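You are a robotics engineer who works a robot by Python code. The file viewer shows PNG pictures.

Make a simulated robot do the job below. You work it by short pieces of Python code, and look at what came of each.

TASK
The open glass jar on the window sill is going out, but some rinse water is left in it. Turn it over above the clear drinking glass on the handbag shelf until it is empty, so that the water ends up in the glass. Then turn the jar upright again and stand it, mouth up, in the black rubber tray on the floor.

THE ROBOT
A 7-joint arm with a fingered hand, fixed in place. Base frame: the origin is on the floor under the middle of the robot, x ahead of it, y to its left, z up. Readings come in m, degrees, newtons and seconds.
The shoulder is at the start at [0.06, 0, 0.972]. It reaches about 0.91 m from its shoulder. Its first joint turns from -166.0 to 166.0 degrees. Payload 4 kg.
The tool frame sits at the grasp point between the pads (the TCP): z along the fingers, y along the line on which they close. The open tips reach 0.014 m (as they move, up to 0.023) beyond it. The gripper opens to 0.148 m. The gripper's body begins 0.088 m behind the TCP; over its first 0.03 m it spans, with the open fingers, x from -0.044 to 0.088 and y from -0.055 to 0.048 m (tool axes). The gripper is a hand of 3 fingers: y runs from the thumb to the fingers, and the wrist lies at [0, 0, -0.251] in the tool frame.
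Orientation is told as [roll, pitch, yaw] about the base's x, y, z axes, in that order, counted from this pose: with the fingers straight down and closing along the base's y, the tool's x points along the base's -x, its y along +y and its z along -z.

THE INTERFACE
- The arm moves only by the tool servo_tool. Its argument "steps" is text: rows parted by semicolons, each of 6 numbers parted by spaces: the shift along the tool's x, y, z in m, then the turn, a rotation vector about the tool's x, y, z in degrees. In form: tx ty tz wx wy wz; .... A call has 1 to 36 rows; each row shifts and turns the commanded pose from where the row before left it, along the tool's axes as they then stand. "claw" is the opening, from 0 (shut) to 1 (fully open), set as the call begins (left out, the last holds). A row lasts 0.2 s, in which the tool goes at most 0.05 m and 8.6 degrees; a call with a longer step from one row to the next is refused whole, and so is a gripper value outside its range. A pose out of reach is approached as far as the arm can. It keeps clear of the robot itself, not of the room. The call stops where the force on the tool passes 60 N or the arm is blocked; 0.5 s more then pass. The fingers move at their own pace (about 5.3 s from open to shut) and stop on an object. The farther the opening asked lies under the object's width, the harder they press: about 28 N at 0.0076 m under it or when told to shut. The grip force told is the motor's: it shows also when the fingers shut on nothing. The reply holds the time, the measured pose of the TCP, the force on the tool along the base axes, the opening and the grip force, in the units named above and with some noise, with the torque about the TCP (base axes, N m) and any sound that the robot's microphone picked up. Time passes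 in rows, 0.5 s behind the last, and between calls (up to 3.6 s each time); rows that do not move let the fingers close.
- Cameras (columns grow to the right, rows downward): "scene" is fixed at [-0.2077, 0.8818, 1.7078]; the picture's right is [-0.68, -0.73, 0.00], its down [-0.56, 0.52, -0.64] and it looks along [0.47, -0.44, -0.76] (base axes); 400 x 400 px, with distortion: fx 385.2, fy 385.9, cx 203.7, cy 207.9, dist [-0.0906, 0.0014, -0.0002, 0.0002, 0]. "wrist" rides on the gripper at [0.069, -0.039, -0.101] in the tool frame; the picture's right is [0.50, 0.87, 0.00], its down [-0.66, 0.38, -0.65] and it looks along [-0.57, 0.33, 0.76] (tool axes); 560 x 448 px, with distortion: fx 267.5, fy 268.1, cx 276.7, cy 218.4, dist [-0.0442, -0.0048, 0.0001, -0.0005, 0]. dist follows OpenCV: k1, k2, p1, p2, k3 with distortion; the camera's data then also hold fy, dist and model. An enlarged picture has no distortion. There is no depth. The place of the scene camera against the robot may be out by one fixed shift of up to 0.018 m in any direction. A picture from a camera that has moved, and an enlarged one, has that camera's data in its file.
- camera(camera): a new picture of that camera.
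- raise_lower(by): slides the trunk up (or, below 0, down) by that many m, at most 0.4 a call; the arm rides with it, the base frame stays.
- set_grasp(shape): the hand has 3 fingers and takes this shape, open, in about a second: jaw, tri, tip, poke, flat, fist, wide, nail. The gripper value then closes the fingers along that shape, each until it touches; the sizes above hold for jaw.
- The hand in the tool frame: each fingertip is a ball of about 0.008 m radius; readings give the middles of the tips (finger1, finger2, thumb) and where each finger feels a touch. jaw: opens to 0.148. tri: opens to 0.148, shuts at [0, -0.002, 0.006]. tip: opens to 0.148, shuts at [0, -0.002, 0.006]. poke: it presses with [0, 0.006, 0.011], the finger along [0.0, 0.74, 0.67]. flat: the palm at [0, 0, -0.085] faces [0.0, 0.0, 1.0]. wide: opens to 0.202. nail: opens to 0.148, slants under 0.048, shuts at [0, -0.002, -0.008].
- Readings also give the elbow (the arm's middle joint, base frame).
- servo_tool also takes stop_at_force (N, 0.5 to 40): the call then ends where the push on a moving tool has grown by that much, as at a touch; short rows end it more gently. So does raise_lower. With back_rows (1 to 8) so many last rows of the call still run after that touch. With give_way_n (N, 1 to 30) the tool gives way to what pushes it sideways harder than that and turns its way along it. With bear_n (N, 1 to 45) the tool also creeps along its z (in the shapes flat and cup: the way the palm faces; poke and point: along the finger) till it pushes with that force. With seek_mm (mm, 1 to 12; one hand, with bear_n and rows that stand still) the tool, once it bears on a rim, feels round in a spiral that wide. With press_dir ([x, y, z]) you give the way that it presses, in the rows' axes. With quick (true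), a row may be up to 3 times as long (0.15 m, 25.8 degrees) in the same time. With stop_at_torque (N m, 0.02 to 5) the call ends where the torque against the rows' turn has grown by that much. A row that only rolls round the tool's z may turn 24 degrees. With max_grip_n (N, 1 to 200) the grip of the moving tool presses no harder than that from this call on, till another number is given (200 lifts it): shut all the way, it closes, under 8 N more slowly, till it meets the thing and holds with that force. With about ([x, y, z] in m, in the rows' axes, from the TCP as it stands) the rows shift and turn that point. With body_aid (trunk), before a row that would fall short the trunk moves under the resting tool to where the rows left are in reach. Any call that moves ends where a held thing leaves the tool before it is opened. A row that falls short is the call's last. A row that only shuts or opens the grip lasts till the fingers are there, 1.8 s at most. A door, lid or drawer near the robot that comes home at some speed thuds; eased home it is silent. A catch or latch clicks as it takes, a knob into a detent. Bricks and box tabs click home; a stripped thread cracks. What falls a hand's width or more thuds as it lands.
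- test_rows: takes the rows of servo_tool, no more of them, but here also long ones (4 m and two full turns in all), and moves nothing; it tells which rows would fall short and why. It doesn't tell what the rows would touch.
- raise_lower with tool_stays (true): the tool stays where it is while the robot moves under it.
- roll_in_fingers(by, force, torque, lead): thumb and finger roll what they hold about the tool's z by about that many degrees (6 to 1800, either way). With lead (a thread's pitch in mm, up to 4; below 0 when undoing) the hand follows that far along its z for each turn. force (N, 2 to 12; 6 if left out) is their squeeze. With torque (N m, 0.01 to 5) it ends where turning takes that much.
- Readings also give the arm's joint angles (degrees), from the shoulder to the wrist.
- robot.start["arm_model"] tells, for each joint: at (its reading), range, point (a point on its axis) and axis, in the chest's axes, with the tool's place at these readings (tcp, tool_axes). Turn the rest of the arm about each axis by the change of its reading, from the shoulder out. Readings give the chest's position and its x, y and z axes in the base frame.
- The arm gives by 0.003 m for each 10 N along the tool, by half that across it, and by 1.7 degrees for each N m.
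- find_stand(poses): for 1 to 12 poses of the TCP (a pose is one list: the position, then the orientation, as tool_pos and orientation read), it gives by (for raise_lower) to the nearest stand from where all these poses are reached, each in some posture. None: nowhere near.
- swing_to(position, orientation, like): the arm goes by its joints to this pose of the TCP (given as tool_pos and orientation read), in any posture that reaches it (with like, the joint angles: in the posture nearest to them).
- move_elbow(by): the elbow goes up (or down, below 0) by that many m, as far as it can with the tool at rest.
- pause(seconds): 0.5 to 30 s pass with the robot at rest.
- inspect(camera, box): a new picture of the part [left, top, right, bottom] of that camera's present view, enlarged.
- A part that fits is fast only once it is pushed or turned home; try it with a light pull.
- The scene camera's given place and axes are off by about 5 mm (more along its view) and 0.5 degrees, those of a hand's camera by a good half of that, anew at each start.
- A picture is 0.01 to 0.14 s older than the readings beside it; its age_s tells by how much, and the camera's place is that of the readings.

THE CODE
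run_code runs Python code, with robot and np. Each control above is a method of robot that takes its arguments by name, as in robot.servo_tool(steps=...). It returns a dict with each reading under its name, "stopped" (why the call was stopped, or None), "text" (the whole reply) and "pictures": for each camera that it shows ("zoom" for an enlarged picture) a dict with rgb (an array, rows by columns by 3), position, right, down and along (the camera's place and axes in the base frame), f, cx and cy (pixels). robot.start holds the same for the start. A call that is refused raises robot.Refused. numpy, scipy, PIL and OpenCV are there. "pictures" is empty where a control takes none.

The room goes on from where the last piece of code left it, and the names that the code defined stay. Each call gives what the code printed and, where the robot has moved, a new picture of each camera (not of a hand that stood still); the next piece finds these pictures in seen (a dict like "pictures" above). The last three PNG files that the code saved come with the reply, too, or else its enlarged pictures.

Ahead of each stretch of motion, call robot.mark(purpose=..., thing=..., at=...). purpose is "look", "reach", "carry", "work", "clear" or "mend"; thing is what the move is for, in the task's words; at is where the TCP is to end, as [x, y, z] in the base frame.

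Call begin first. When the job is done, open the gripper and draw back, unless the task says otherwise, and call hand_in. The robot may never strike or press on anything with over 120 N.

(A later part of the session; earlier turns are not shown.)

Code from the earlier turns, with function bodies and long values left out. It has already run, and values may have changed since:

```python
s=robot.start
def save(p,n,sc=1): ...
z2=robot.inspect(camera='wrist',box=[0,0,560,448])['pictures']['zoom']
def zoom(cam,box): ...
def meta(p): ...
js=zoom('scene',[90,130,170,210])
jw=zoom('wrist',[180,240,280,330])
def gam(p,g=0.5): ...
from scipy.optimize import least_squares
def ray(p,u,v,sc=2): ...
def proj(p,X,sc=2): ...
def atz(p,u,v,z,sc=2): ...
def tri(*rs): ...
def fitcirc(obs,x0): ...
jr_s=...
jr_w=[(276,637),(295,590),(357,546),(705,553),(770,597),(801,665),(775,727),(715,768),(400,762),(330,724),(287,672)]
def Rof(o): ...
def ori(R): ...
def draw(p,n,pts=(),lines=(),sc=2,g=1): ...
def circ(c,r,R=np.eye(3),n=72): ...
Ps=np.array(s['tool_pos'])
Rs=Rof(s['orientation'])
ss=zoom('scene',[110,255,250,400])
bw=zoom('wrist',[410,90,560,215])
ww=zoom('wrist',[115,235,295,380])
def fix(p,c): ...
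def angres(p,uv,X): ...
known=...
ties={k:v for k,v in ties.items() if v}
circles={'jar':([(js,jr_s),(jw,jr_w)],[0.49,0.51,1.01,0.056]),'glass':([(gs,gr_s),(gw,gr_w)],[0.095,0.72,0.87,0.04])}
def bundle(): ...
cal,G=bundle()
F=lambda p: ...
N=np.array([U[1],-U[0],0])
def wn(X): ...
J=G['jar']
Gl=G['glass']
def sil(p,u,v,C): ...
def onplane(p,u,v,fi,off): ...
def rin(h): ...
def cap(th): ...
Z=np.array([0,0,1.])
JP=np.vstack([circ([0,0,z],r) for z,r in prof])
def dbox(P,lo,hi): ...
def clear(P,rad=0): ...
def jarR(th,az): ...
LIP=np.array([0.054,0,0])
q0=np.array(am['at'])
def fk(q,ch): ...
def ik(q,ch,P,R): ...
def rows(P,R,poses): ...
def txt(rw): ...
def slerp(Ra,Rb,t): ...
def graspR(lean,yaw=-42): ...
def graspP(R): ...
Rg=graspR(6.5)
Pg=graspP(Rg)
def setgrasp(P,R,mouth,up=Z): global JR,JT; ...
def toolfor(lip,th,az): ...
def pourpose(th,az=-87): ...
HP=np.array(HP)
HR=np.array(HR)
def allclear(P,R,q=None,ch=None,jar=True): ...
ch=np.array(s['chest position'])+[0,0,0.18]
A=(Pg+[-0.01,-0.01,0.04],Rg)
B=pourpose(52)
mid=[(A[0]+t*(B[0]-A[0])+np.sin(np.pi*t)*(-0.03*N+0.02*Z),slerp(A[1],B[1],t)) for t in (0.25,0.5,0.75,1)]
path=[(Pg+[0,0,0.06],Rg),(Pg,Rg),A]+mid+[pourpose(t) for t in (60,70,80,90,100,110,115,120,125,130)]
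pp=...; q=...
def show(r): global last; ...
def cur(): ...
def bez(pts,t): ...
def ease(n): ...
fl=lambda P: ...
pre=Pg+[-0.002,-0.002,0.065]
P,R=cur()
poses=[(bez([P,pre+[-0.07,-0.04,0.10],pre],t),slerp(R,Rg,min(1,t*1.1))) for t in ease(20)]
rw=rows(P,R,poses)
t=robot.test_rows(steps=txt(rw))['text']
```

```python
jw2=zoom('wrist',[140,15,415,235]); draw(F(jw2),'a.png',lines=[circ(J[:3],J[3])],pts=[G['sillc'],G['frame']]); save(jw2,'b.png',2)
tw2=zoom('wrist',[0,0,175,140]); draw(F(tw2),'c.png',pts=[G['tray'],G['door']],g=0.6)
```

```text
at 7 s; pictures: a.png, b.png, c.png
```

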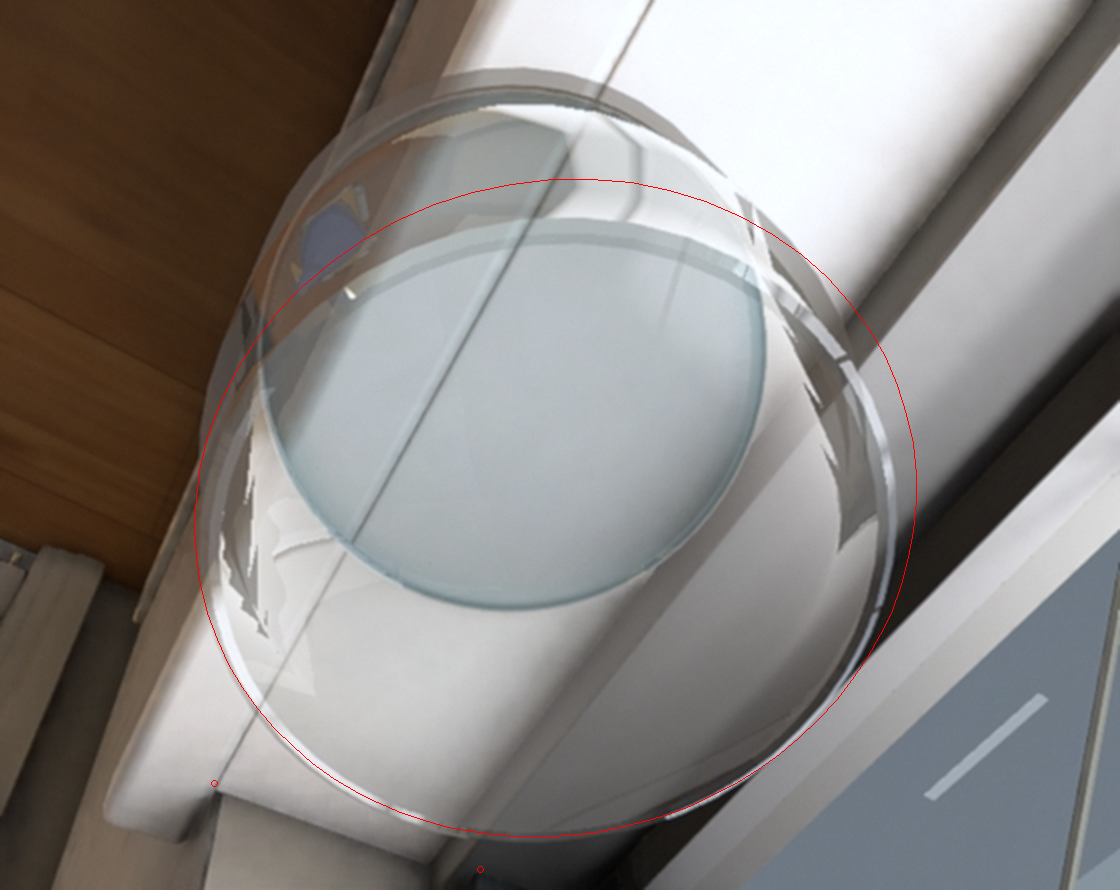

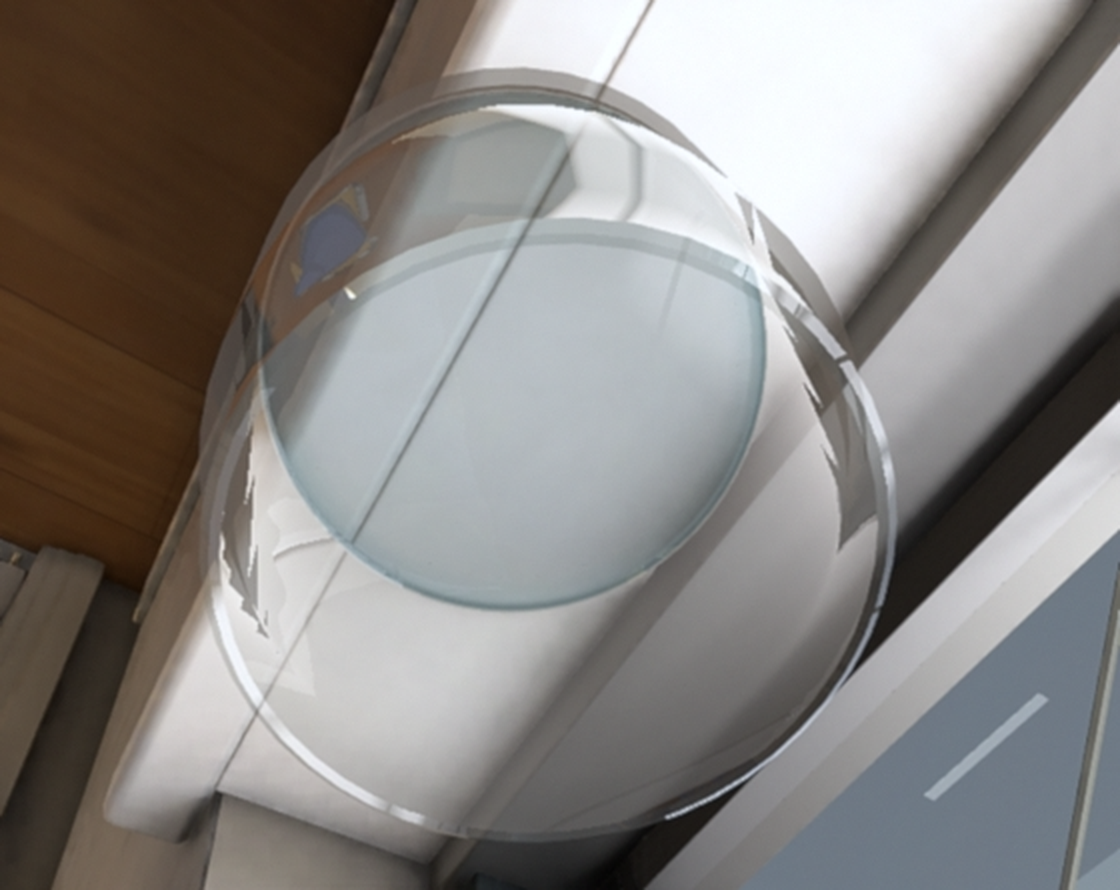

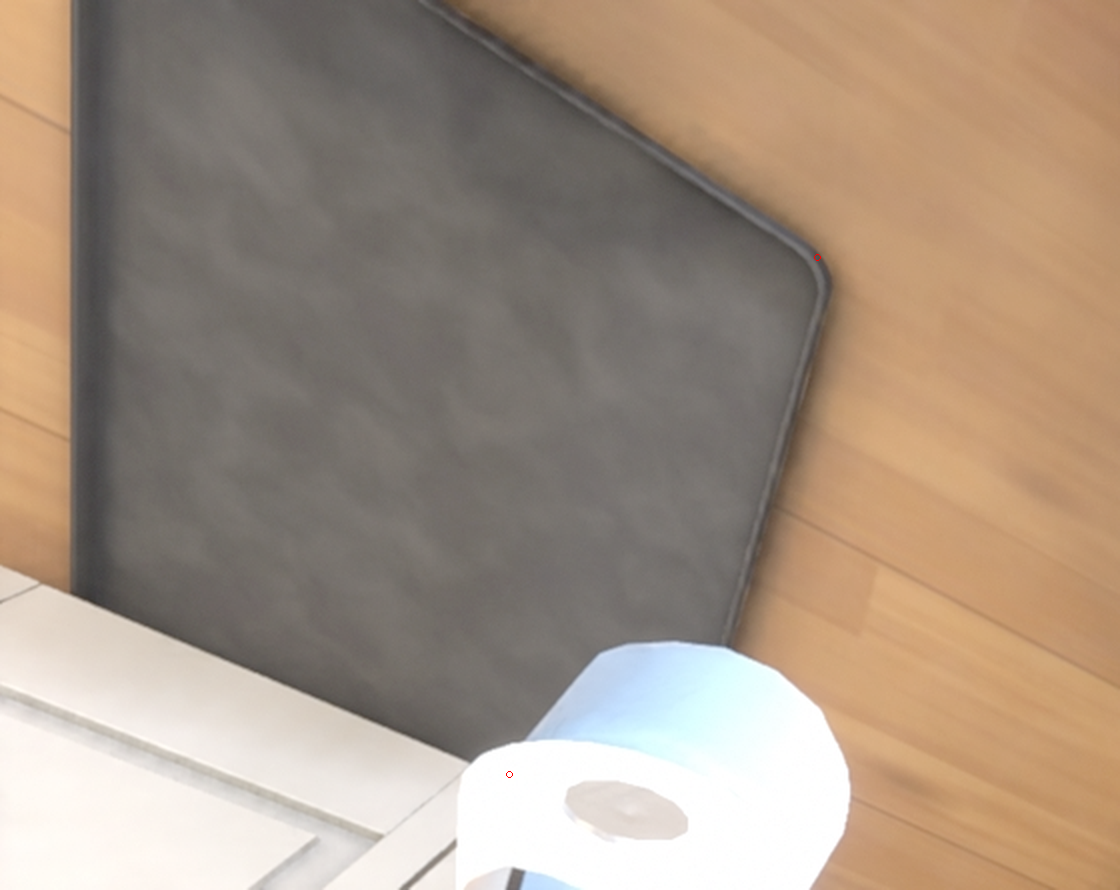

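```python
jr_w2=[(560,218),(440,236),(345,285),(690,231),(785,279),(850,354),(893,470),(884,609),(820,722),(740,785),(667,820),(540,841),(415,826),(320,777),(250,705),(212,600),(209,520)]
circles['jar'][0].append((jw2,jr_w2))
ties['sillc'].append((jw2,(218,791))); ties['frame'].append((jw2,(479,875))); ties['tray'].append((tw2,(820,268)))
circles['water']=([(js,[(204,530),(235,455),(310,397),(430,372),(520,393),(580,445)]),(jw,[(360,330),(400,400),(490,455),(610,472),(720,458)]),(jw2,[(261,380),(290,478),(352,552),(430,598),(510,611),(600,596),(680,548),(745,460),(768,350)])],[.49,.51,.92,.055])
cal,G=bundle(); J=G['jar'];Gl=G['glass']
zs=G['sillc'][2]
a=atz(F(ww),386,249,zs);c_=atz(F(bw),1119,806,zs)
U=(c_-a)/np.linalg.norm(c_-a); N=np.array([U[1],-U[0],0]);W=np.c_[U,N,Z]; print(U,N)
for k in G: print(k,wn(G[k]))
print('sill front',wn(atz(F(js),530,700,zs)))
for uv in [(349,270),(325,360),(288,485),(286,520),(286,580),(277,620),(833,320),(831,420),(825,560),(815,595),(803,630)]: print(uv,np.array(sil(F(jw),*uv,J)))
draw(F(jw2),'a.png',lines=[circ(J[:3],J[3]),circ([J[0],J[1],zs],0.055)],pts=[G['sillc'],G['frame']])
```

```text
cost 17.17333839747852 149 max 1.6720518048307385
scene [ 0.0021 -0.0004  0.0201] [-0.0873 -0.216   0.2756] wrist [ 0.0006  0.0001 -0.0008] [ 0.2289 -0.1524  0.2115]
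tray [0.4513 0.0833 0.0335] [0.0015 0.0018 0.006 ]
door [ 0.6773 -0.2979  0.0634] [0.012  0.0122 0.0226]
sillc [0.5918 0.3957 0.9077] [0.0013 0.0009 0.0018]
sh1 [0.203  0.5133 0.7876] [0.0013 0.0013 0.0026]
sh1b [0.1829 0.5328 0.7888] [0.0013 0.0013 0.0025]
sh2 [0.1731 0.4144 0.6064] [0.0015 0.0015 0.0041]
sh2b [0.1537 0.4341 0.6047] [0.0014 0.0015 0.004 ]
frame [0.6339 0.4663 0.9257] [0.002  0.0008 0.0022]
jar [0.492  0.5144 1.0072 0.0556] [0.0009 0.0008 0.0012 0.0002]
glass [0.0967 0.7191 0.8758 0.04  ] [0.001  0.0014 0.0015 0.0002]
water [0.4922 0.514  0.9211 0.0554] [0.0011 0.0008 0.0016 0.0005]
[-0.7066  0.7076  0.    ] [0.7076 0.7066 0.    ]
tray [-0.2599  0.3782  0.0335]
door [-0.6894  0.2687  0.0634]
sillc [-0.1382  0.6984  0.9077]
sh1 [0.2198 0.5063 0.7876]
sh1b [0.2478 0.5059 0.7888]
sh2 [0.1709 0.4153 0.6064]
sh2b [0.1986 0.4155 0.6047]
frame [-0.1179  0.778   0.9257]
jar [0.0163 0.7116 1.0072]
glass [0.4405 0.5765 0.8758]
water [0.0159 0.7115 0.9211]
sill front [0.0753 0.6681 0.9077]
(349, 270) [0.0593 0.9154]
(325, 360) [0.0597 0.9416]
(288, 485) [0.0609 0.9756]
(286, 520) [0.0595 0.9841]
(286, 580) [0.0565 0.9981]
(277, 620) [0.0564 1.0077]
(833, 320) [0.0574 0.9118]
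(831, 420) [0.0585 0.9411]
(825, 560) [0.0592 0.9788]
(815, 595) [0.0575 0.9877]
(803, 630) [0.0554 0.9963]
at 7 s; pictures: a.png
```

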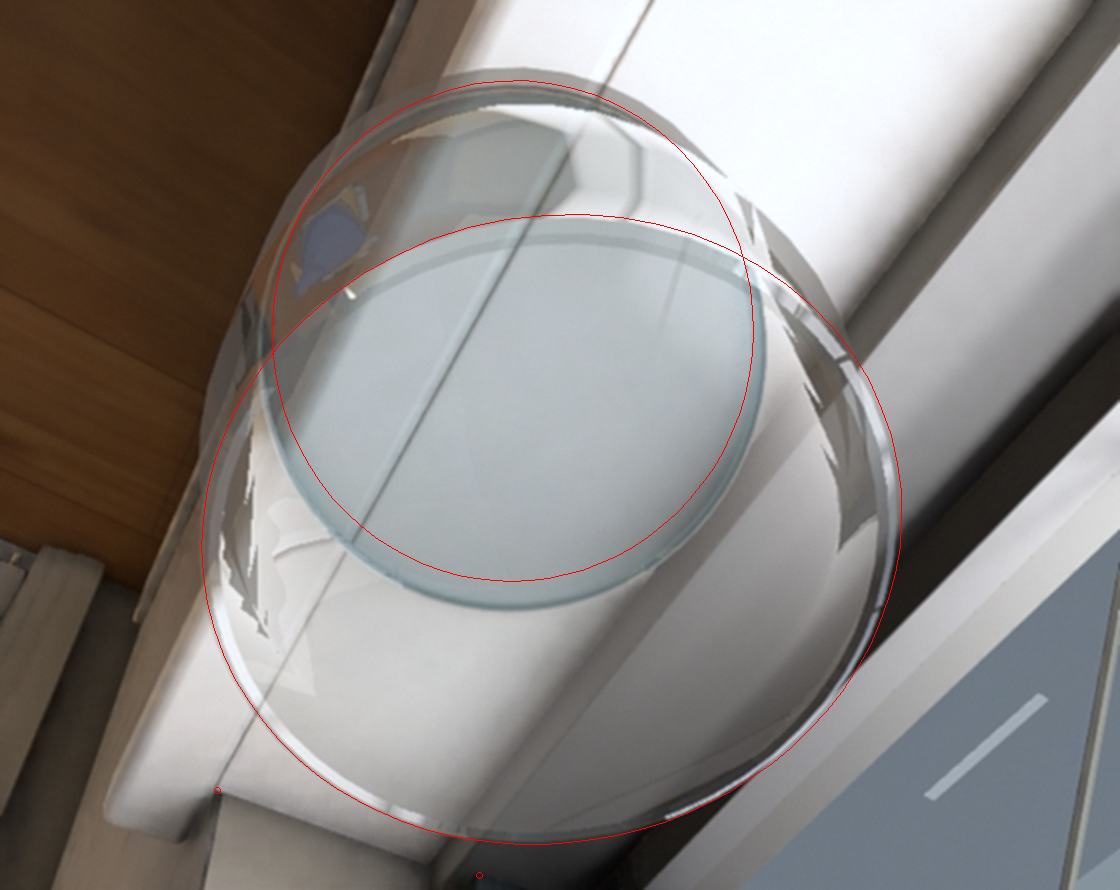

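```python
Rg=graspR(6.0);Pg=np.r_[J[:2],1.0065-0.034]-0.0115*Rg[:,2]
robot.mark(purpose='reach',thing='open glass jar',at=fl(Pg))
P,R=cur()
poses=[(bez([P,Pg+[0,0,0.05],Pg+[0,0,0.025],Pg],t),slerp(R,Rg,t)) for t in ease(8)]
rw=rows(P,R,poses)
t=robot.test_rows(steps=txt(rw))['text'];print(t)
assert t.startswith('every')
show(robot.servo_tool(steps=txt(rw)));print(Pg)
if np.linalg.norm(cur()[0]-Pg)<0.004 and np.linalg.norm(last['contact_force'])<3:
    show(robot.servo_tool(steps=txt(np.zeros((3,6))),claw=0,max_grip_n=25))
```

```text
every row is in reach
fingertips at the last pose, as now bent (base frame): [[0.465, 0.592, 0.983], [0.57, 0.496, 0.983], [0.435, 0.453, 0.97]]
{'stopped': None, 'time_s': 9.5, 'tool_pos': [0.4887, 0.5148, 0.9846], 'orientation': [5.9, -0.2, -41.9], 'contact_force': [-0.4, -0.6, 0.3], 'torque': [0.01, -0.02, -0.03], 'grip_width': 0.148, 'grip_force': 0.0, 'shape': 'jaw', 'fingertips': [[0.0708, 0.0413, 0.0055], [-0.071, 0.0411, 0.0059], [0.0004, -0.082, 0.0065]], 'joint angles': [-53.5, 64.5, -10.1, 37.6, 9.3, 72.5, -0.9], 'elbow': [0.2567, 0.2518, 1.265], "joints allow a turn about the tool's z of": [180.0, -180.0], 'trunk travel left (down, up)': [-0.587, 0.003], 'chest position': [0.0007, 0.0006, 1.1506]}
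[0.4912 0.5135 0.9839]
{'stopped': None, 'time_s': 12.2, 'tool_pos': [0.4886, 0.5142, 0.9848], 'orientation': [6.0, -0.2, -41.9], 'contact_force': [-0.9, 1.1, 1.0], 'mean force': [-0.22, -0.04, 0.31], 'torque': [0.03, -0.02, 0.01], 'grip_width': 0.1115, 'grip_force': 25.2, 'shape': 'jaw', 'fingertips': [[0.0524, 0.0294, 0.0058], [-0.0574, 0.0322, 0.0075], [-0.0003, -0.063, 0.0062]], 'touch': [[0.0485, 0.0274, 0.0067], [-0.0546, 0.0315, 0.0082], [-0.0002, -0.0578, 0.0071]], 'joint angles': [-53.5, 64.4, -10.2, 37.8, 9.3, 72.3, -0.9], 'elbow': [0.2567, 0.2518, 1.265], "joints allow a turn about the tool's z of": [180.0, -180.0], 'trunk travel left (down, up)': [-0.587, 0.003], 'chest position': [0.0005, 0.0006, 1.1506]}
at 12 s; pictures: scene, wrist
```

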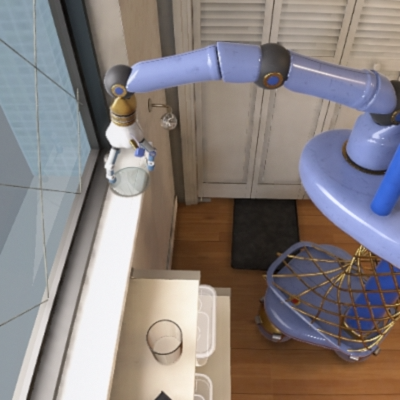

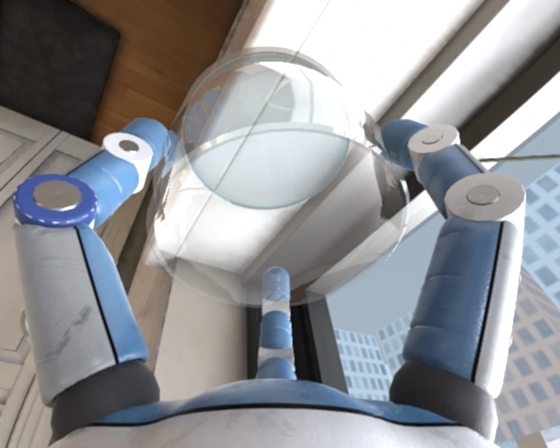

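```python
Pg0,Rg0=cur()
jw3=zoom('wrist',[100,30,460,318]); draw(F(jw3),'a.png',lines=[circ(J[:3],J[3])])
js3=zoom('scene',[85,115,175,205]); draw(F(js3),'b.png',pts=[Pg0+Rg0@np.array(t) for t in last['fingertips']])
print(Rg0.T@(jw3['position']-Pg0), Rs.T@(z2['position']-Ps))
```

```text
[ 0.0677 -0.0399 -0.1023] [ 0.0686 -0.0397 -0.1025]
at 12 s; pictures: a.png, b.png
```

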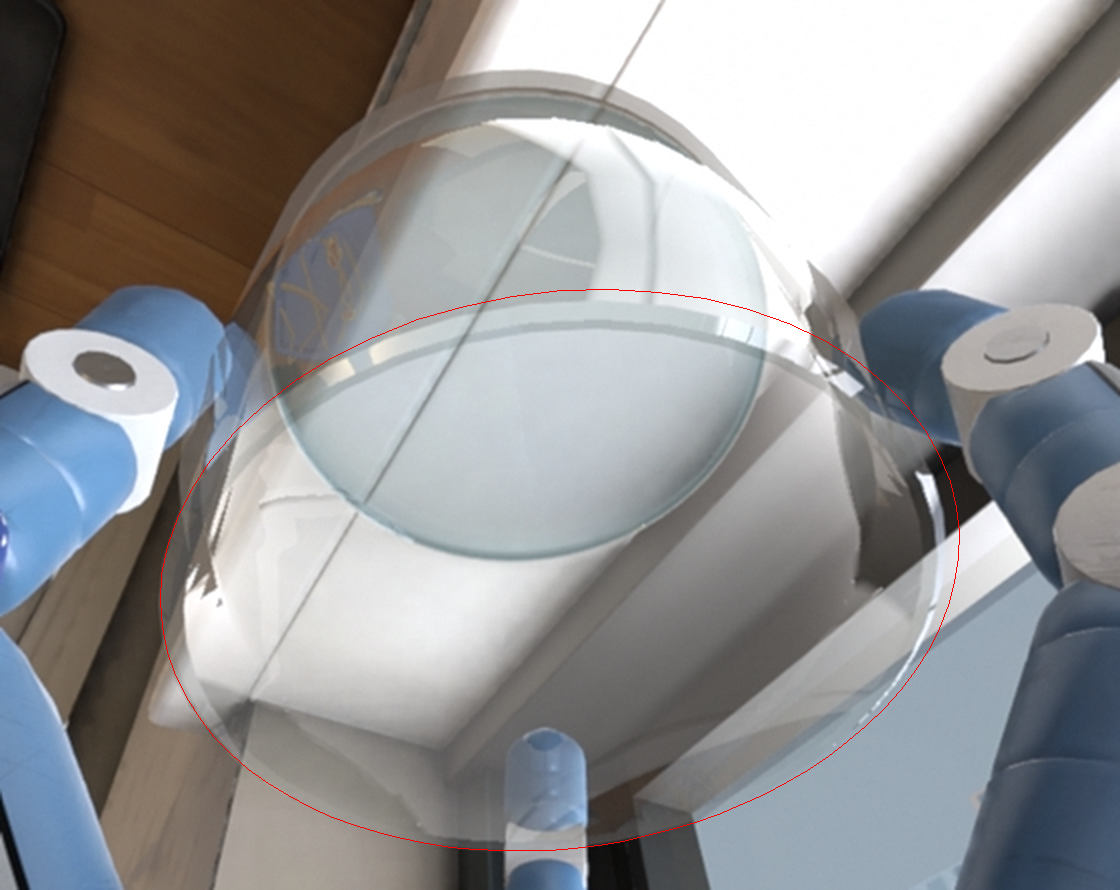

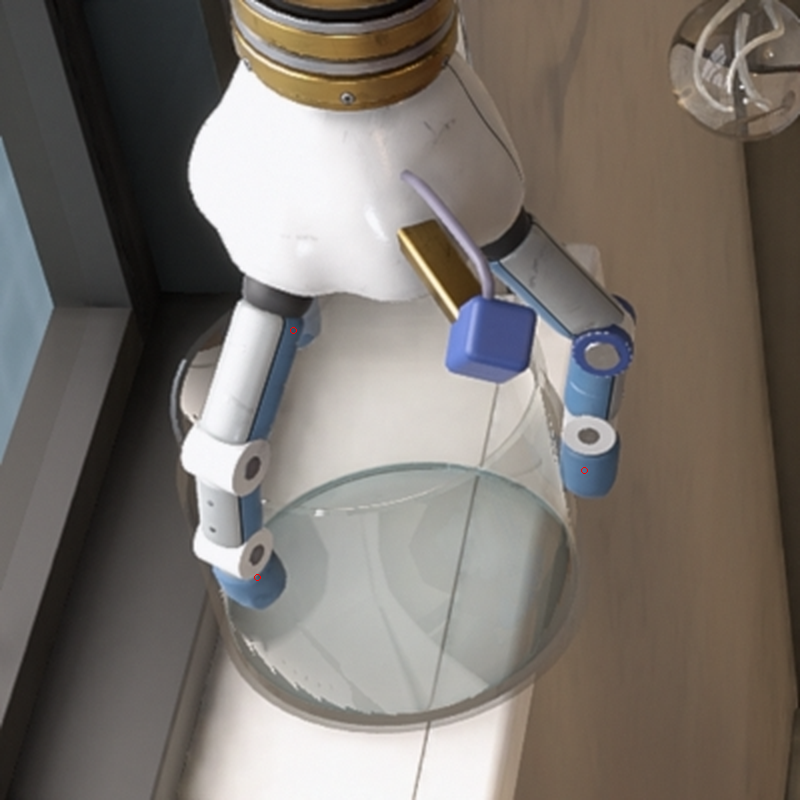

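```python
jr_w3=[(590,299),(470,312),(370,347),(290,396),(720,316),(800,347),(862,387),(931,474),(946,540),(935,620),(869,724),(760,797),(640,835),(440,840),(320,805),(240,755),(168,625)]
x,res_=fitcirc([(F(jw2),jr_w2),(F(jw3),jr_w3),(F(js),jr_s),(F(jw),jr_w)],J);print(x,abs(res_).max())
Jn=x
setgrasp(Pg0,Rg0,Jn[:3]);print(JT)
B=pourpose(55)
robot.mark(purpose='carry',thing='open glass jar',at=fl(B[0]))
P,R=cur()
poses=[(bez([P,P+[0,0,0.02],P+[-0.006,0.0,0.03]],t),R) for t in ease(7)]
show(robot.servo_tool(steps=txt(rows(P,R,poses))))
def jarlines(P,R): return [circ(P+R@(JT+JR@[0,0,z]),r,R@JR) for z,r in [(0,Jn[3]),(-0.094,0.058)]]
jw4=zoom('wrist',[100,30,460,318]); draw(F(jw4),'a.png',lines=jarlines(*cur()))
```

```text
[0.4928 0.5143 1.0066 0.0555] 0.0014243129435247068
[-0.0031  0.0051 -0.0214]
{'stopped': None, 'time_s': 14.1, 'tool_pos': [0.4834, 0.5131, 1.0147], 'orientation': [5.9, -0.2, -41.9], 'contact_force': [0.7, -0.1, -4.7], 'torque': [-0.03, -0.03, 0.0], 'grip_width': 0.1111, 'grip_force': 25.0, 'shape': 'jaw', 'fingertips': [[0.053, 0.03, 0.0064], [-0.0574, 0.0322, 0.0075], [-0.0003, -0.063, 0.0062]], 'touch': [[0.0495, 0.027, 0.0074], [-0.0542, 0.0308, 0.0085], [0.0005, -0.0572, 0.0069]], 'joint angles': [-53.8, 61.8, -10.1, 37.5, 9.0, 75.1, -0.5], 'elbow': [0.2513, 0.2475, 1.2794], "joints allow a turn about the tool's z of": [180.0, -180.0], 'trunk travel left (down, up)': [-0.587, 0.003], 'chest position': [0.0009, 0.0009, 1.1506]}
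at 14 s; pictures: scene, wrist, a.png
```

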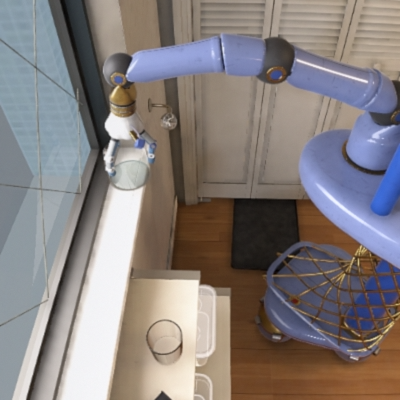

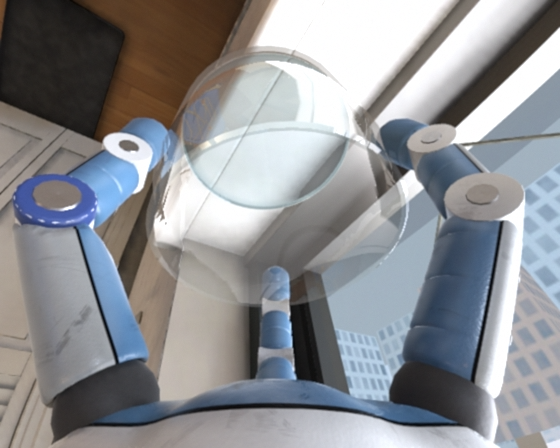

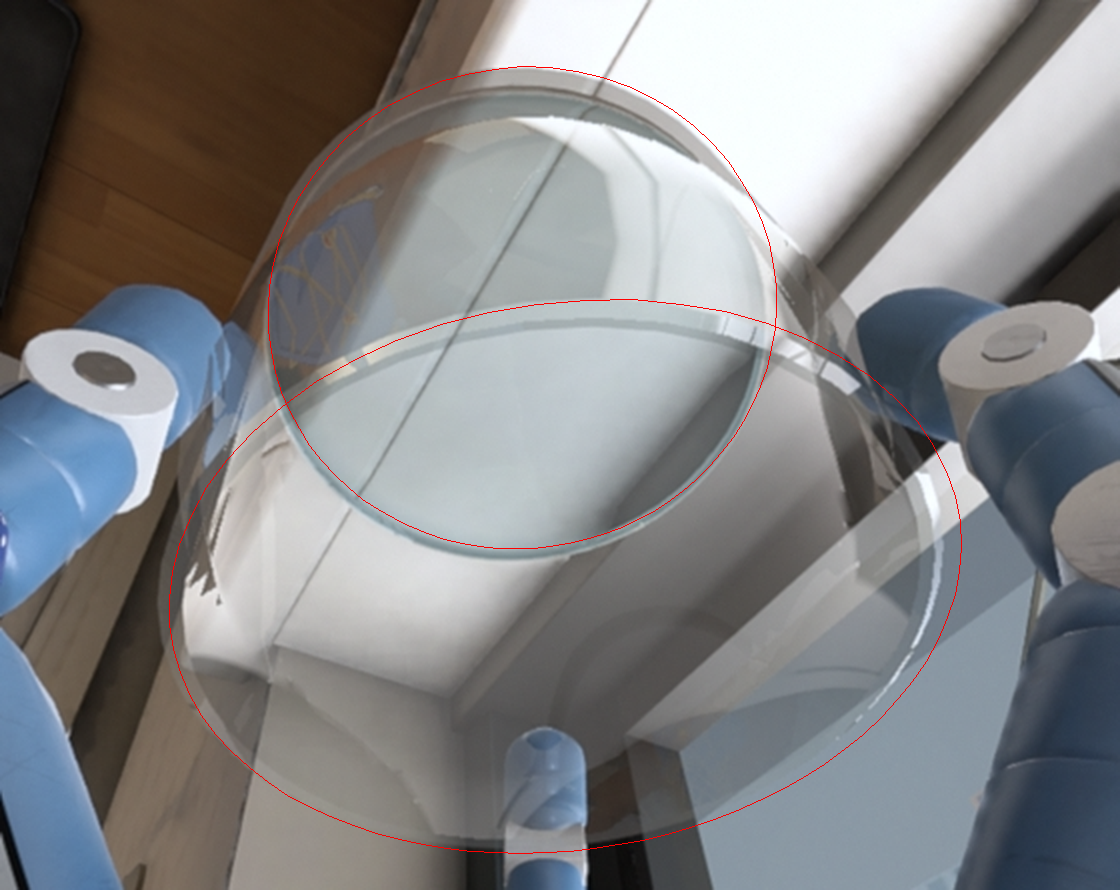

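```python
bz=tri(ray(F(ss),302,744),ray(F(bw),650,578))[0][2]
b0=atz(F(bw),650,578,bz); b1=atz(F(bw),1000,780,bz); bl=(b1-b0)/np.linalg.norm(b1-b0); bn=np.cross(Z,bl)
def clear(P,rad=0):
    Q=P@W; B=np.c_[(P-b0)@bl,(P-b0)@bn,P[:,2]]
    rr=np.hypot(*(P[:,:2]-Gl[:2]).T)
    d={'sill':dbox(Q,[-0.17,0.666,0.86],[2,0.9,0.909]),'pane':0.82-Q[:,1],'wall':dbox(Q,[-2,0.695,0],[2,0.9,0.9]),'jamb':dbox(Q,[-2,0.695,0],[-0.135,0.9,3]),
       'shelf':dbox(Q,[0.217,0.505,0.75],[1.2,0.7,0.79]),'low':np.minimum(dbox(Q,[0.168,0.413,0.57],[1.2,0.7,0.61]),dbox(Q,[0.225,0.455,0.6],[1.2,0.7,0.75])),
       'bag':np.minimum(dbox(B,[0,-0.008,0.78],[0.2,0.07,0.934]),dbox(B,[0.03,0.01,0.9],[0.16,0.045,1.01])),
       'glass':np.hypot(np.maximum(0,rr-Gl[3]),np.maximum(0,P[:,2]-Gl[2])),'door':Q[:,0]+0.66}
    return {k:round(float((v-rad).min()),4) for k,v in d.items()}
P,R=cur(); B=pourpose(52); B=(B[0]+[0,0,0.01],B[1])
robot.mark(purpose='carry',thing='open glass jar',at=fl(B[0]))
poses=[(bez([P,(P+B[0])/2-0.06*N+0.04*Z,B[0]],t),slerp(R,B[1],t**1.8)) for t in ease(32)]
q=np.array(last['joint angles']);ch=np.array(last['chest position']);mn=1
for i,(p,r) in enumerate(poses):
    q,e=ik(q,ch,p,r);c=allclear(p,r,q,ch);mn=min(mn,min(v[1] for v in c.values()))
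    if i%4==3: print(p,q.round(0),c)
rw=rows(P,R,poses);t=robot.test_rows(steps=txt(rw))['text'];print(t,mn)
t2=robot.test_rows(steps=txt(rows(P,R,poses[1::2]+[pourpose(a) for a in range(56,130,4)])))['text'];print(t2)
if t.startswith('every') and t2.startswith('every') and mn>0.015:
    show(robot.servo_tool(steps=txt(rw)));print(B[0],ori(B[1]))
```

```text
[0.463  0.5212 1.0179] [-56.  59. -10.  42.   9.  73.   1.] {'jar': ('sill', 0.0326), 'hand': ('pane', 0.0759), 'arm': ('pane', 0.0904)}
[0.4106 0.5439 1.0251] [-62.  54. -10.  51.   9.  68.   6.] {'jar': ('sill', 0.0383), 'hand': ('pane', 0.0975), 'arm': ('pane', 0.1154)}
[0.3404 0.5798 1.0316] [-68.  49.  -9.  60.  10.  61.  12.] {'jar': ('sill', 0.0423), 'hand': ('sill', 0.1029), 'arm': ('pane', 0.1517)}
[0.2652 0.6263 1.0341] [-75.  46.  -8.  67.  13.  50.  20.] {'jar': ('sill', 0.0432), 'hand': ('sill', 0.1015), 'arm': ('pane', 0.1936)}
[0.1957 0.6785 1.0312] [-81.  45.  -7.  72.  17.  34.  26.] {'jar': ('sill', 0.04), 'hand': ('sill', 0.0943), 'arm': ('pane', 0.235)}
[0.1398 0.7288 1.0242] [-86.  47.  -5.  75.  20.  17.  31.] {'jar': ('sill', 0.0326), 'hand': ('sill', 0.0828), 'arm': ('pane', 0.269)}
[0.1029 0.7669 1.0168] [-89.  52.  -3.  74.  23.   4.  34.] {'jar': ('sill', 0.0248), 'hand': ('bag', 0.0667), 'arm': ('glass', 0.2569)}
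[0.0894 0.782  1.0135] [-90.  54.  -2.  72.  24.  -1.  34.] {'jar': ('sill', 0.0212), 'hand': ('bag', 0.0473), 'arm': ('glass', 0.2399)}
every row is in reach
fingertips at the last pose, as now bent (base frame): [[0.089, 0.823, 1.062], [0.15, 0.768, 0.986], [0.038, 0.772, 0.983]] 0.0212
every row is in reach
fingertips at the last pose, as now bent (base frame): [[0.096, 0.671, 1.023], [0.151, 0.733, 0.948], [0.04, 0.733, 0.956]]
{'stopped': None, 'time_s': 21.3, 'tool_pos': [0.0904, 0.7846, 1.0137], 'orientation': [38.8, 43.1, -44.2], 'contact_force': [0.0, -0.4, -3.7], 'torque': [-0.08, -0.01, -0.01], 'grip_width': 0.1103, 'grip_force': 24.7, 'shape': 'jaw', 'fingertips': [[0.0521, 0.0284, 0.0069], [-0.0587, 0.0314, 0.007], [-0.0001, -0.0633, 0.0059]], 'touch': [[0.0479, 0.0246, 0.0079], [-0.0554, 0.0303, 0.0087], [-0.0008, -0.0589, 0.0064]], 'joint angles': [-89.6, 54.3, -2.3, 71.6, 25.0, -1.3, 33.9], 'elbow': [0.0627, 0.2951, 1.3166], "joints allow a turn about the tool's z of": [270.0, -270.0], 'trunk travel left (down, up)': [-0.587, 0.003], 'chest position': [0.0006, 0.0011, 1.1504]}
[0.0894 0.782  1.0135] [ 38.4072  42.9412 -44.1482]
at 21 s; pictures: scene, wrist
```

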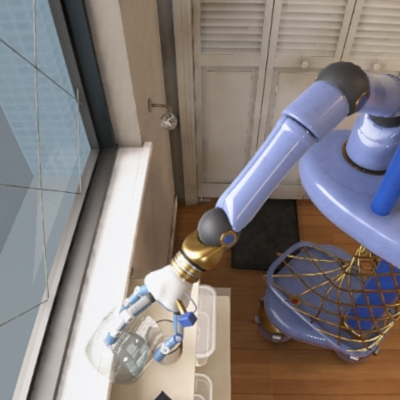

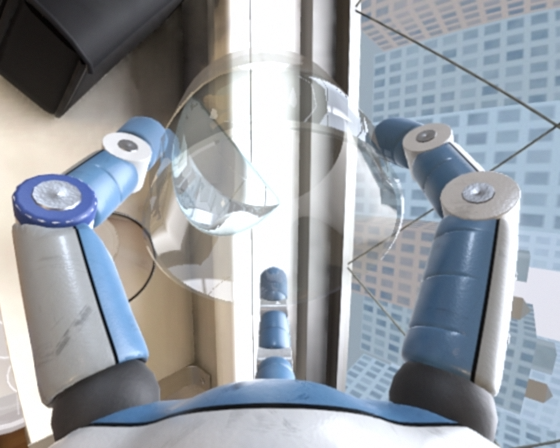

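```python
P5,R5=cur()
jw5=zoom('wrist',[100,30,460,318]); draw(F(jw5),'a.png',lines=jarlines(P5,R5)+[circ(Gl[:3],Gl[3])])
gw5=zoom('wrist',[60,190,220,318]); draw(F(gw5),'b.png',lines=[circ(Gl[:3],Gl[3])],pts=[P5+R5@(JT+JR@LIP)])
js5=zoom('scene',[75,280,205,400]); draw(F(js5),'c.png',lines=jarlines(P5,R5)+[circ(Gl[:3],Gl[3])],pts=[P5+R5@(JT+JR@LIP),b0])
print(proj(F(seen['wrist']),np.array([b0,b1]),1))
```

```text
[[ 93.8589  69.8527]
 [230.9158 -42.8969]]
at 21 s; pictures: a.png, b.png, c.png
```

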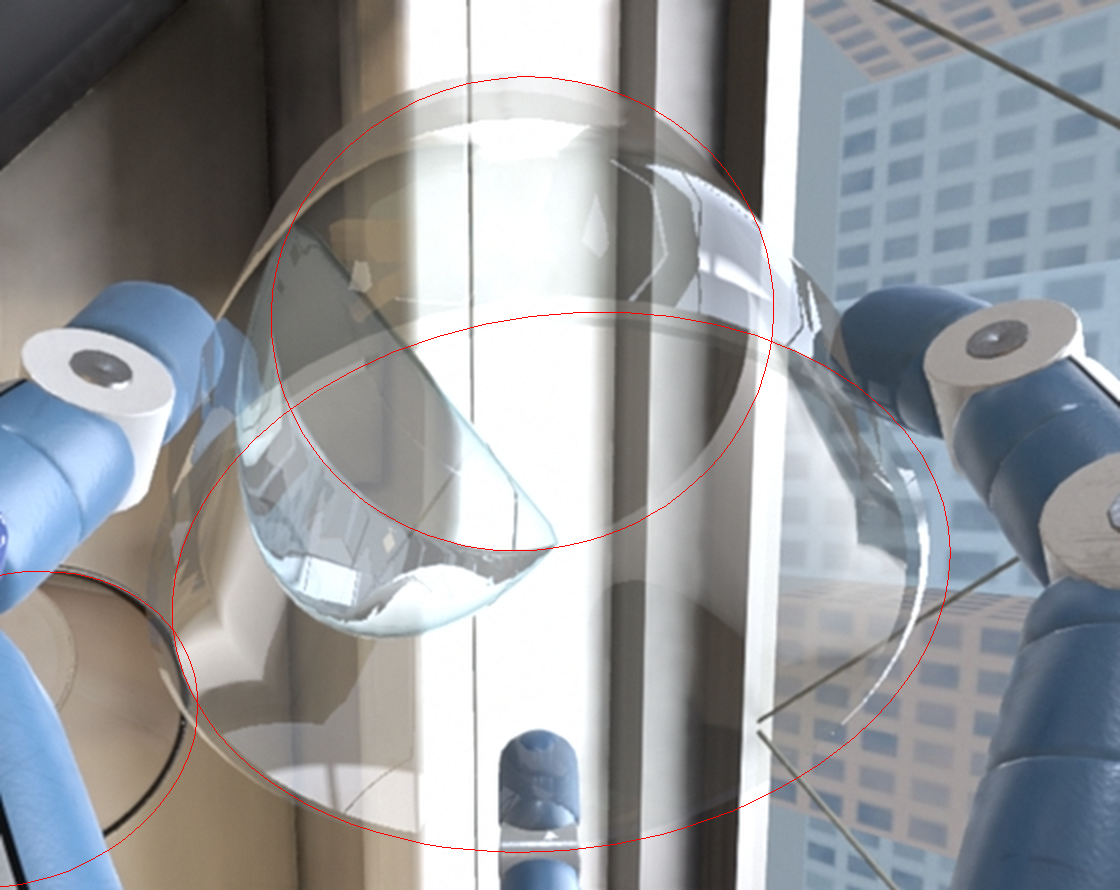

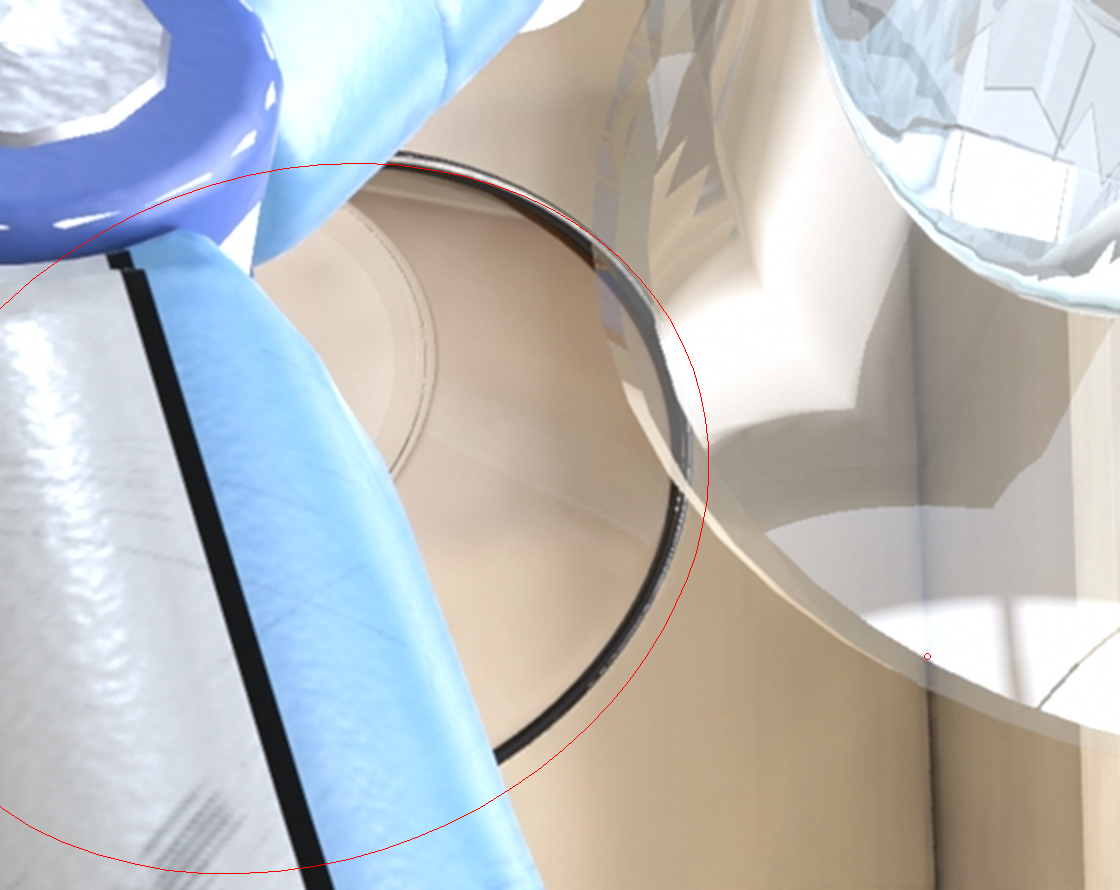

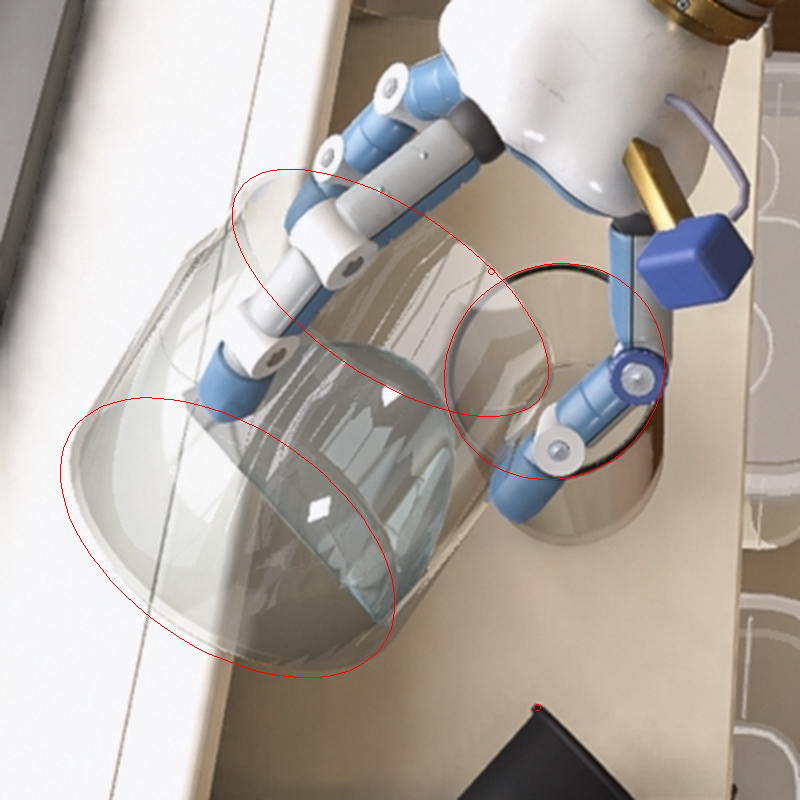

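```python
circles['glass'][0].append((gw5,[(400,150),(470,167),(540,200),(595,240),(655,315),(688,500),(655,600),(590,692),(500,766)]))
circles['jar'][0].append((jw3,jr_w3))
known+= [(js5,(227,397),P5+R5@np.array(last['fingertips'][0]),.003),(js5,(513,497),P5+R5@np.array(last['fingertips'][2]),.003)]
cal,G=bundle(); Gl=G['glass']; print(wn(Gl),wn(G['sillc']))
Mj=P5+R5@JT;Rj=R5@JR
def injar(p,u,v):
    o,d=ray(p,u,v);return Rj.T@(o-Mj),Rj.T@d
pts=[]
for p,uvs in [(jw5,[(590,306),(440,322),(330,366),(912,470),(931,540),(918,620),(846,725),(420,846),(160,672)]),(gw5,[(622,385),(670,480),(740,565),(830,640),(930,692),(1080,745)])]:
    for uv in uvs:
        o,d=injar(F(p),*uv);pts.append((o,d))
so=least_squares(lambda x:[np.hypot(*((o+d*(x[2]-o[2])/d[2])[:2]-x[:2]))-0.0555 for o,d in pts],[0,0,0]);print('mouth shift',so.x,abs(so.fun).max())
sh=so.x
lv=[]
for uv in [(293,222),(556,545),(237,430),(255,540),(300,608),(380,638),(470,614)]:
    o,d=injar(F(jw5),*uv);o=o-sh
    t=max(np.roots([d[:2]@d[:2],2*o[:2]@d[:2],o[:2]@o[:2]-0.0558**2]));X=o+t*d;lv.append((Rj@X)[2]);print(X,lv[-1])
g=np.mgrid[-.056:.056:.001,-.056:.056:.001,-.0935:0:.001].reshape(3,-1).T;g=g[np.hypot(g[:,0],g[:,1])<0.0555]
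print('ml',((g@Rj[2])<np.mean(lv)).sum()*1e-3,'tilt',np.degrees(np.arccos(Rj[2,2])))
```

```text
cost 29.4887375396196 179 max 1.5219912895284782
scene [0.0021 0.001  0.0183] [-0.0333 -0.224   0.1179] wrist [ 0.0019 -0.0001 -0.0014] [ 0.2557 -0.2008  0.0771]
tray [0.4506 0.0826 0.0357] [0.0012 0.0017 0.0055]
door [ 0.6811 -0.3021  0.0594] [0.0119 0.0119 0.0222]
sillc [0.5919 0.3965 0.9077] [0.0012 0.0008 0.0016]
sh1 [0.2023 0.5135 0.7872] [0.0012 0.001  0.0025]
sh1b [0.1821 0.533  0.7884] [0.0011 0.001  0.0024]
sh2 [0.1725 0.414  0.606 ] [0.0014 0.0013 0.004 ]
sh2b [0.1531 0.4337 0.6043] [0.0013 0.0013 0.0039]
frame [0.6341 0.4674 0.9254] [0.0019 0.0007 0.0019]
jar [0.4926 0.5154 1.0065 0.0556] [0.0007 0.0005 0.0008 0.0002]
glass [0.0954 0.7196 0.8749 0.04  ] [0.0007 0.0007 0.0013 0.0002]
water [0.4922 0.5149 0.9207 0.0555] [0.001  0.0007 0.0013 0.0005]
[0.4417 0.576  0.8749] [-0.1377  0.699   0.9077]
mouth shift [ 0.0012 -0.0021  0.0002] 0.0006308030656607261
[ 0.0323 -0.0455 -0.1235] -0.10112452396418332
[ 0.0193  0.0524 -0.0914] -0.0710288837111014
[ 0.0444 -0.0338 -0.0585] -0.07094576247862285
[ 0.053  -0.0175 -0.0475] -0.07096502359626873
[ 0.0558 -0.0009 -0.0436] -0.07083537243381648
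[ 0.052   0.0202 -0.049 ] -0.07107487206911738
[ 0.0398  0.0391 -0.0651] -0.07118604801922775
ml 42.481 tilt 52.312007108905085
at 21 s; pictures: none, as the robot has not moved
```

```python
JT=JT+JR@sh*0.8
def pourpose(th,az=-87):
    h=np.interp(th,[0,30,50,60,70,80,90,100,110,130],[0.18,0.135,0.11,0.092,0.076,0.06,0.044,0.032,0.031,0.04])
    b=np.interp(th,[0,80,92,110],[0.012,0.012,0.009,0.002])
    D=jarR(th,az)[1]; return toolfor(np.r_[Gl[:2],Gl[2]+h]-b*D,th,az)
def state():
    P,R=cur();Rj=R@JR;lip=P+R@(JT+JR@LIP)
    print('tilt',round(np.degrees(np.arccos(Rj[2,2])),1),'lip-glass',lip-Gl[:3],allclear(P,R,np.array(last['joint angles']),np.array(last['chest position'])))
for a in (60,70,80,90,100,110,120,125): print(a,allclear(*pourpose(a)))
robot.mark(purpose='work',thing='open glass jar over the clear drinking glass',at=fl(pourpose(122)[0]))
P,R=cur()
poses=[pourpose(52.3+(72-52.3)*t) for t in ease(14)]
rw=rows(P,R,poses);print(rw[0]);t=robot.test_rows(steps=txt(rw))['text'];print(t)
assert t.startswith('every')
show(robot.servo_tool(steps=txt(rw)));state()
P6,R6=cur()
jw6=zoom('wrist',[100,30,460,318]); draw(F(jw6),'a.png',lines=jarlines(P6,R6)+[circ(Gl[:3],Gl[3])])
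js6=zoom('scene',[95,280,215,400]); draw(F(js6),'c.png',lines=jarlines(P6,R6)+[circ(Gl[:3],Gl[3])],pts=[P6+R6@(JT+JR@LIP),b0])
```

```text
60 {'jar': ('sill', 0.0149), 'hand': ('bag', 0.0399)}
70 {'jar': ('sill', 0.0122), 'hand': ('bag', 0.0354)}
80 {'jar': ('sill', 0.011), 'hand': ('bag', 0.0328)}
90 {'jar': ('sill', 0.0115), 'hand': ('sill', 0.0304)}
100 {'jar': ('sill', 0.0163), 'hand': ('sill', 0.0284)}
110 {'jar': ('glass', 0.0298), 'hand': ('glass', 0.0312)}
120 {'jar': ('glass', 0.0344), 'hand': ('glass', 0.0271)}
125 {'jar': ('glass', 0.0367), 'hand': ('low', 0.0229)}
[-0.0021 -0.002  -0.0001  0.1363  0.406  -0.0728]
every row is in reach
fingertips at the last pose, as now bent (base frame): [[0.089, 0.791, 1.051], [0.149, 0.764, 0.961], [0.037, 0.768, 0.962]]
{'stopped': None, 'time_s': 24.6, 'tool_pos': [0.0926, 0.7685, 0.9943], 'orientation': [62.6, 55.6, -25.6], 'contact_force': [0.7, 0.9, -3.8], 'torque': [-0.15, 0.02, -0.01], 'grip_width': 0.1103, 'grip_force': 25.2, 'shape': 'jaw', 'fingertips': [[0.0506, 0.0272, 0.0072], [-0.0589, 0.0308, 0.0071], [-0.0001, -0.0633, 0.0059]], 'touch': [[0.0464, 0.0252, 0.0079], [-0.055, 0.0298, 0.0079], [-0.0008, -0.0605, 0.006]], 'joint angles': [-73.0, 60.5, 22.0, 85.4, 2.9, -38.7, 37.1], 'elbow': [0.1368, 0.2997, 1.289], "joints allow a turn about the tool's z of": [240.0, -130.0], 'trunk travel left (down, up)': [-0.587, 0.003], 'chest position': [0.0, 0.0009, 1.1522]}
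tilt 72.1 lip-glass [0.0014 0.0109 0.0728] {'jar': ('sill', 0.0117), 'hand': ('bag', 0.0367), 'arm': ('glass', 0.1814)}
at 25 s; pictures: scene, wrist, a.png, c.png
```

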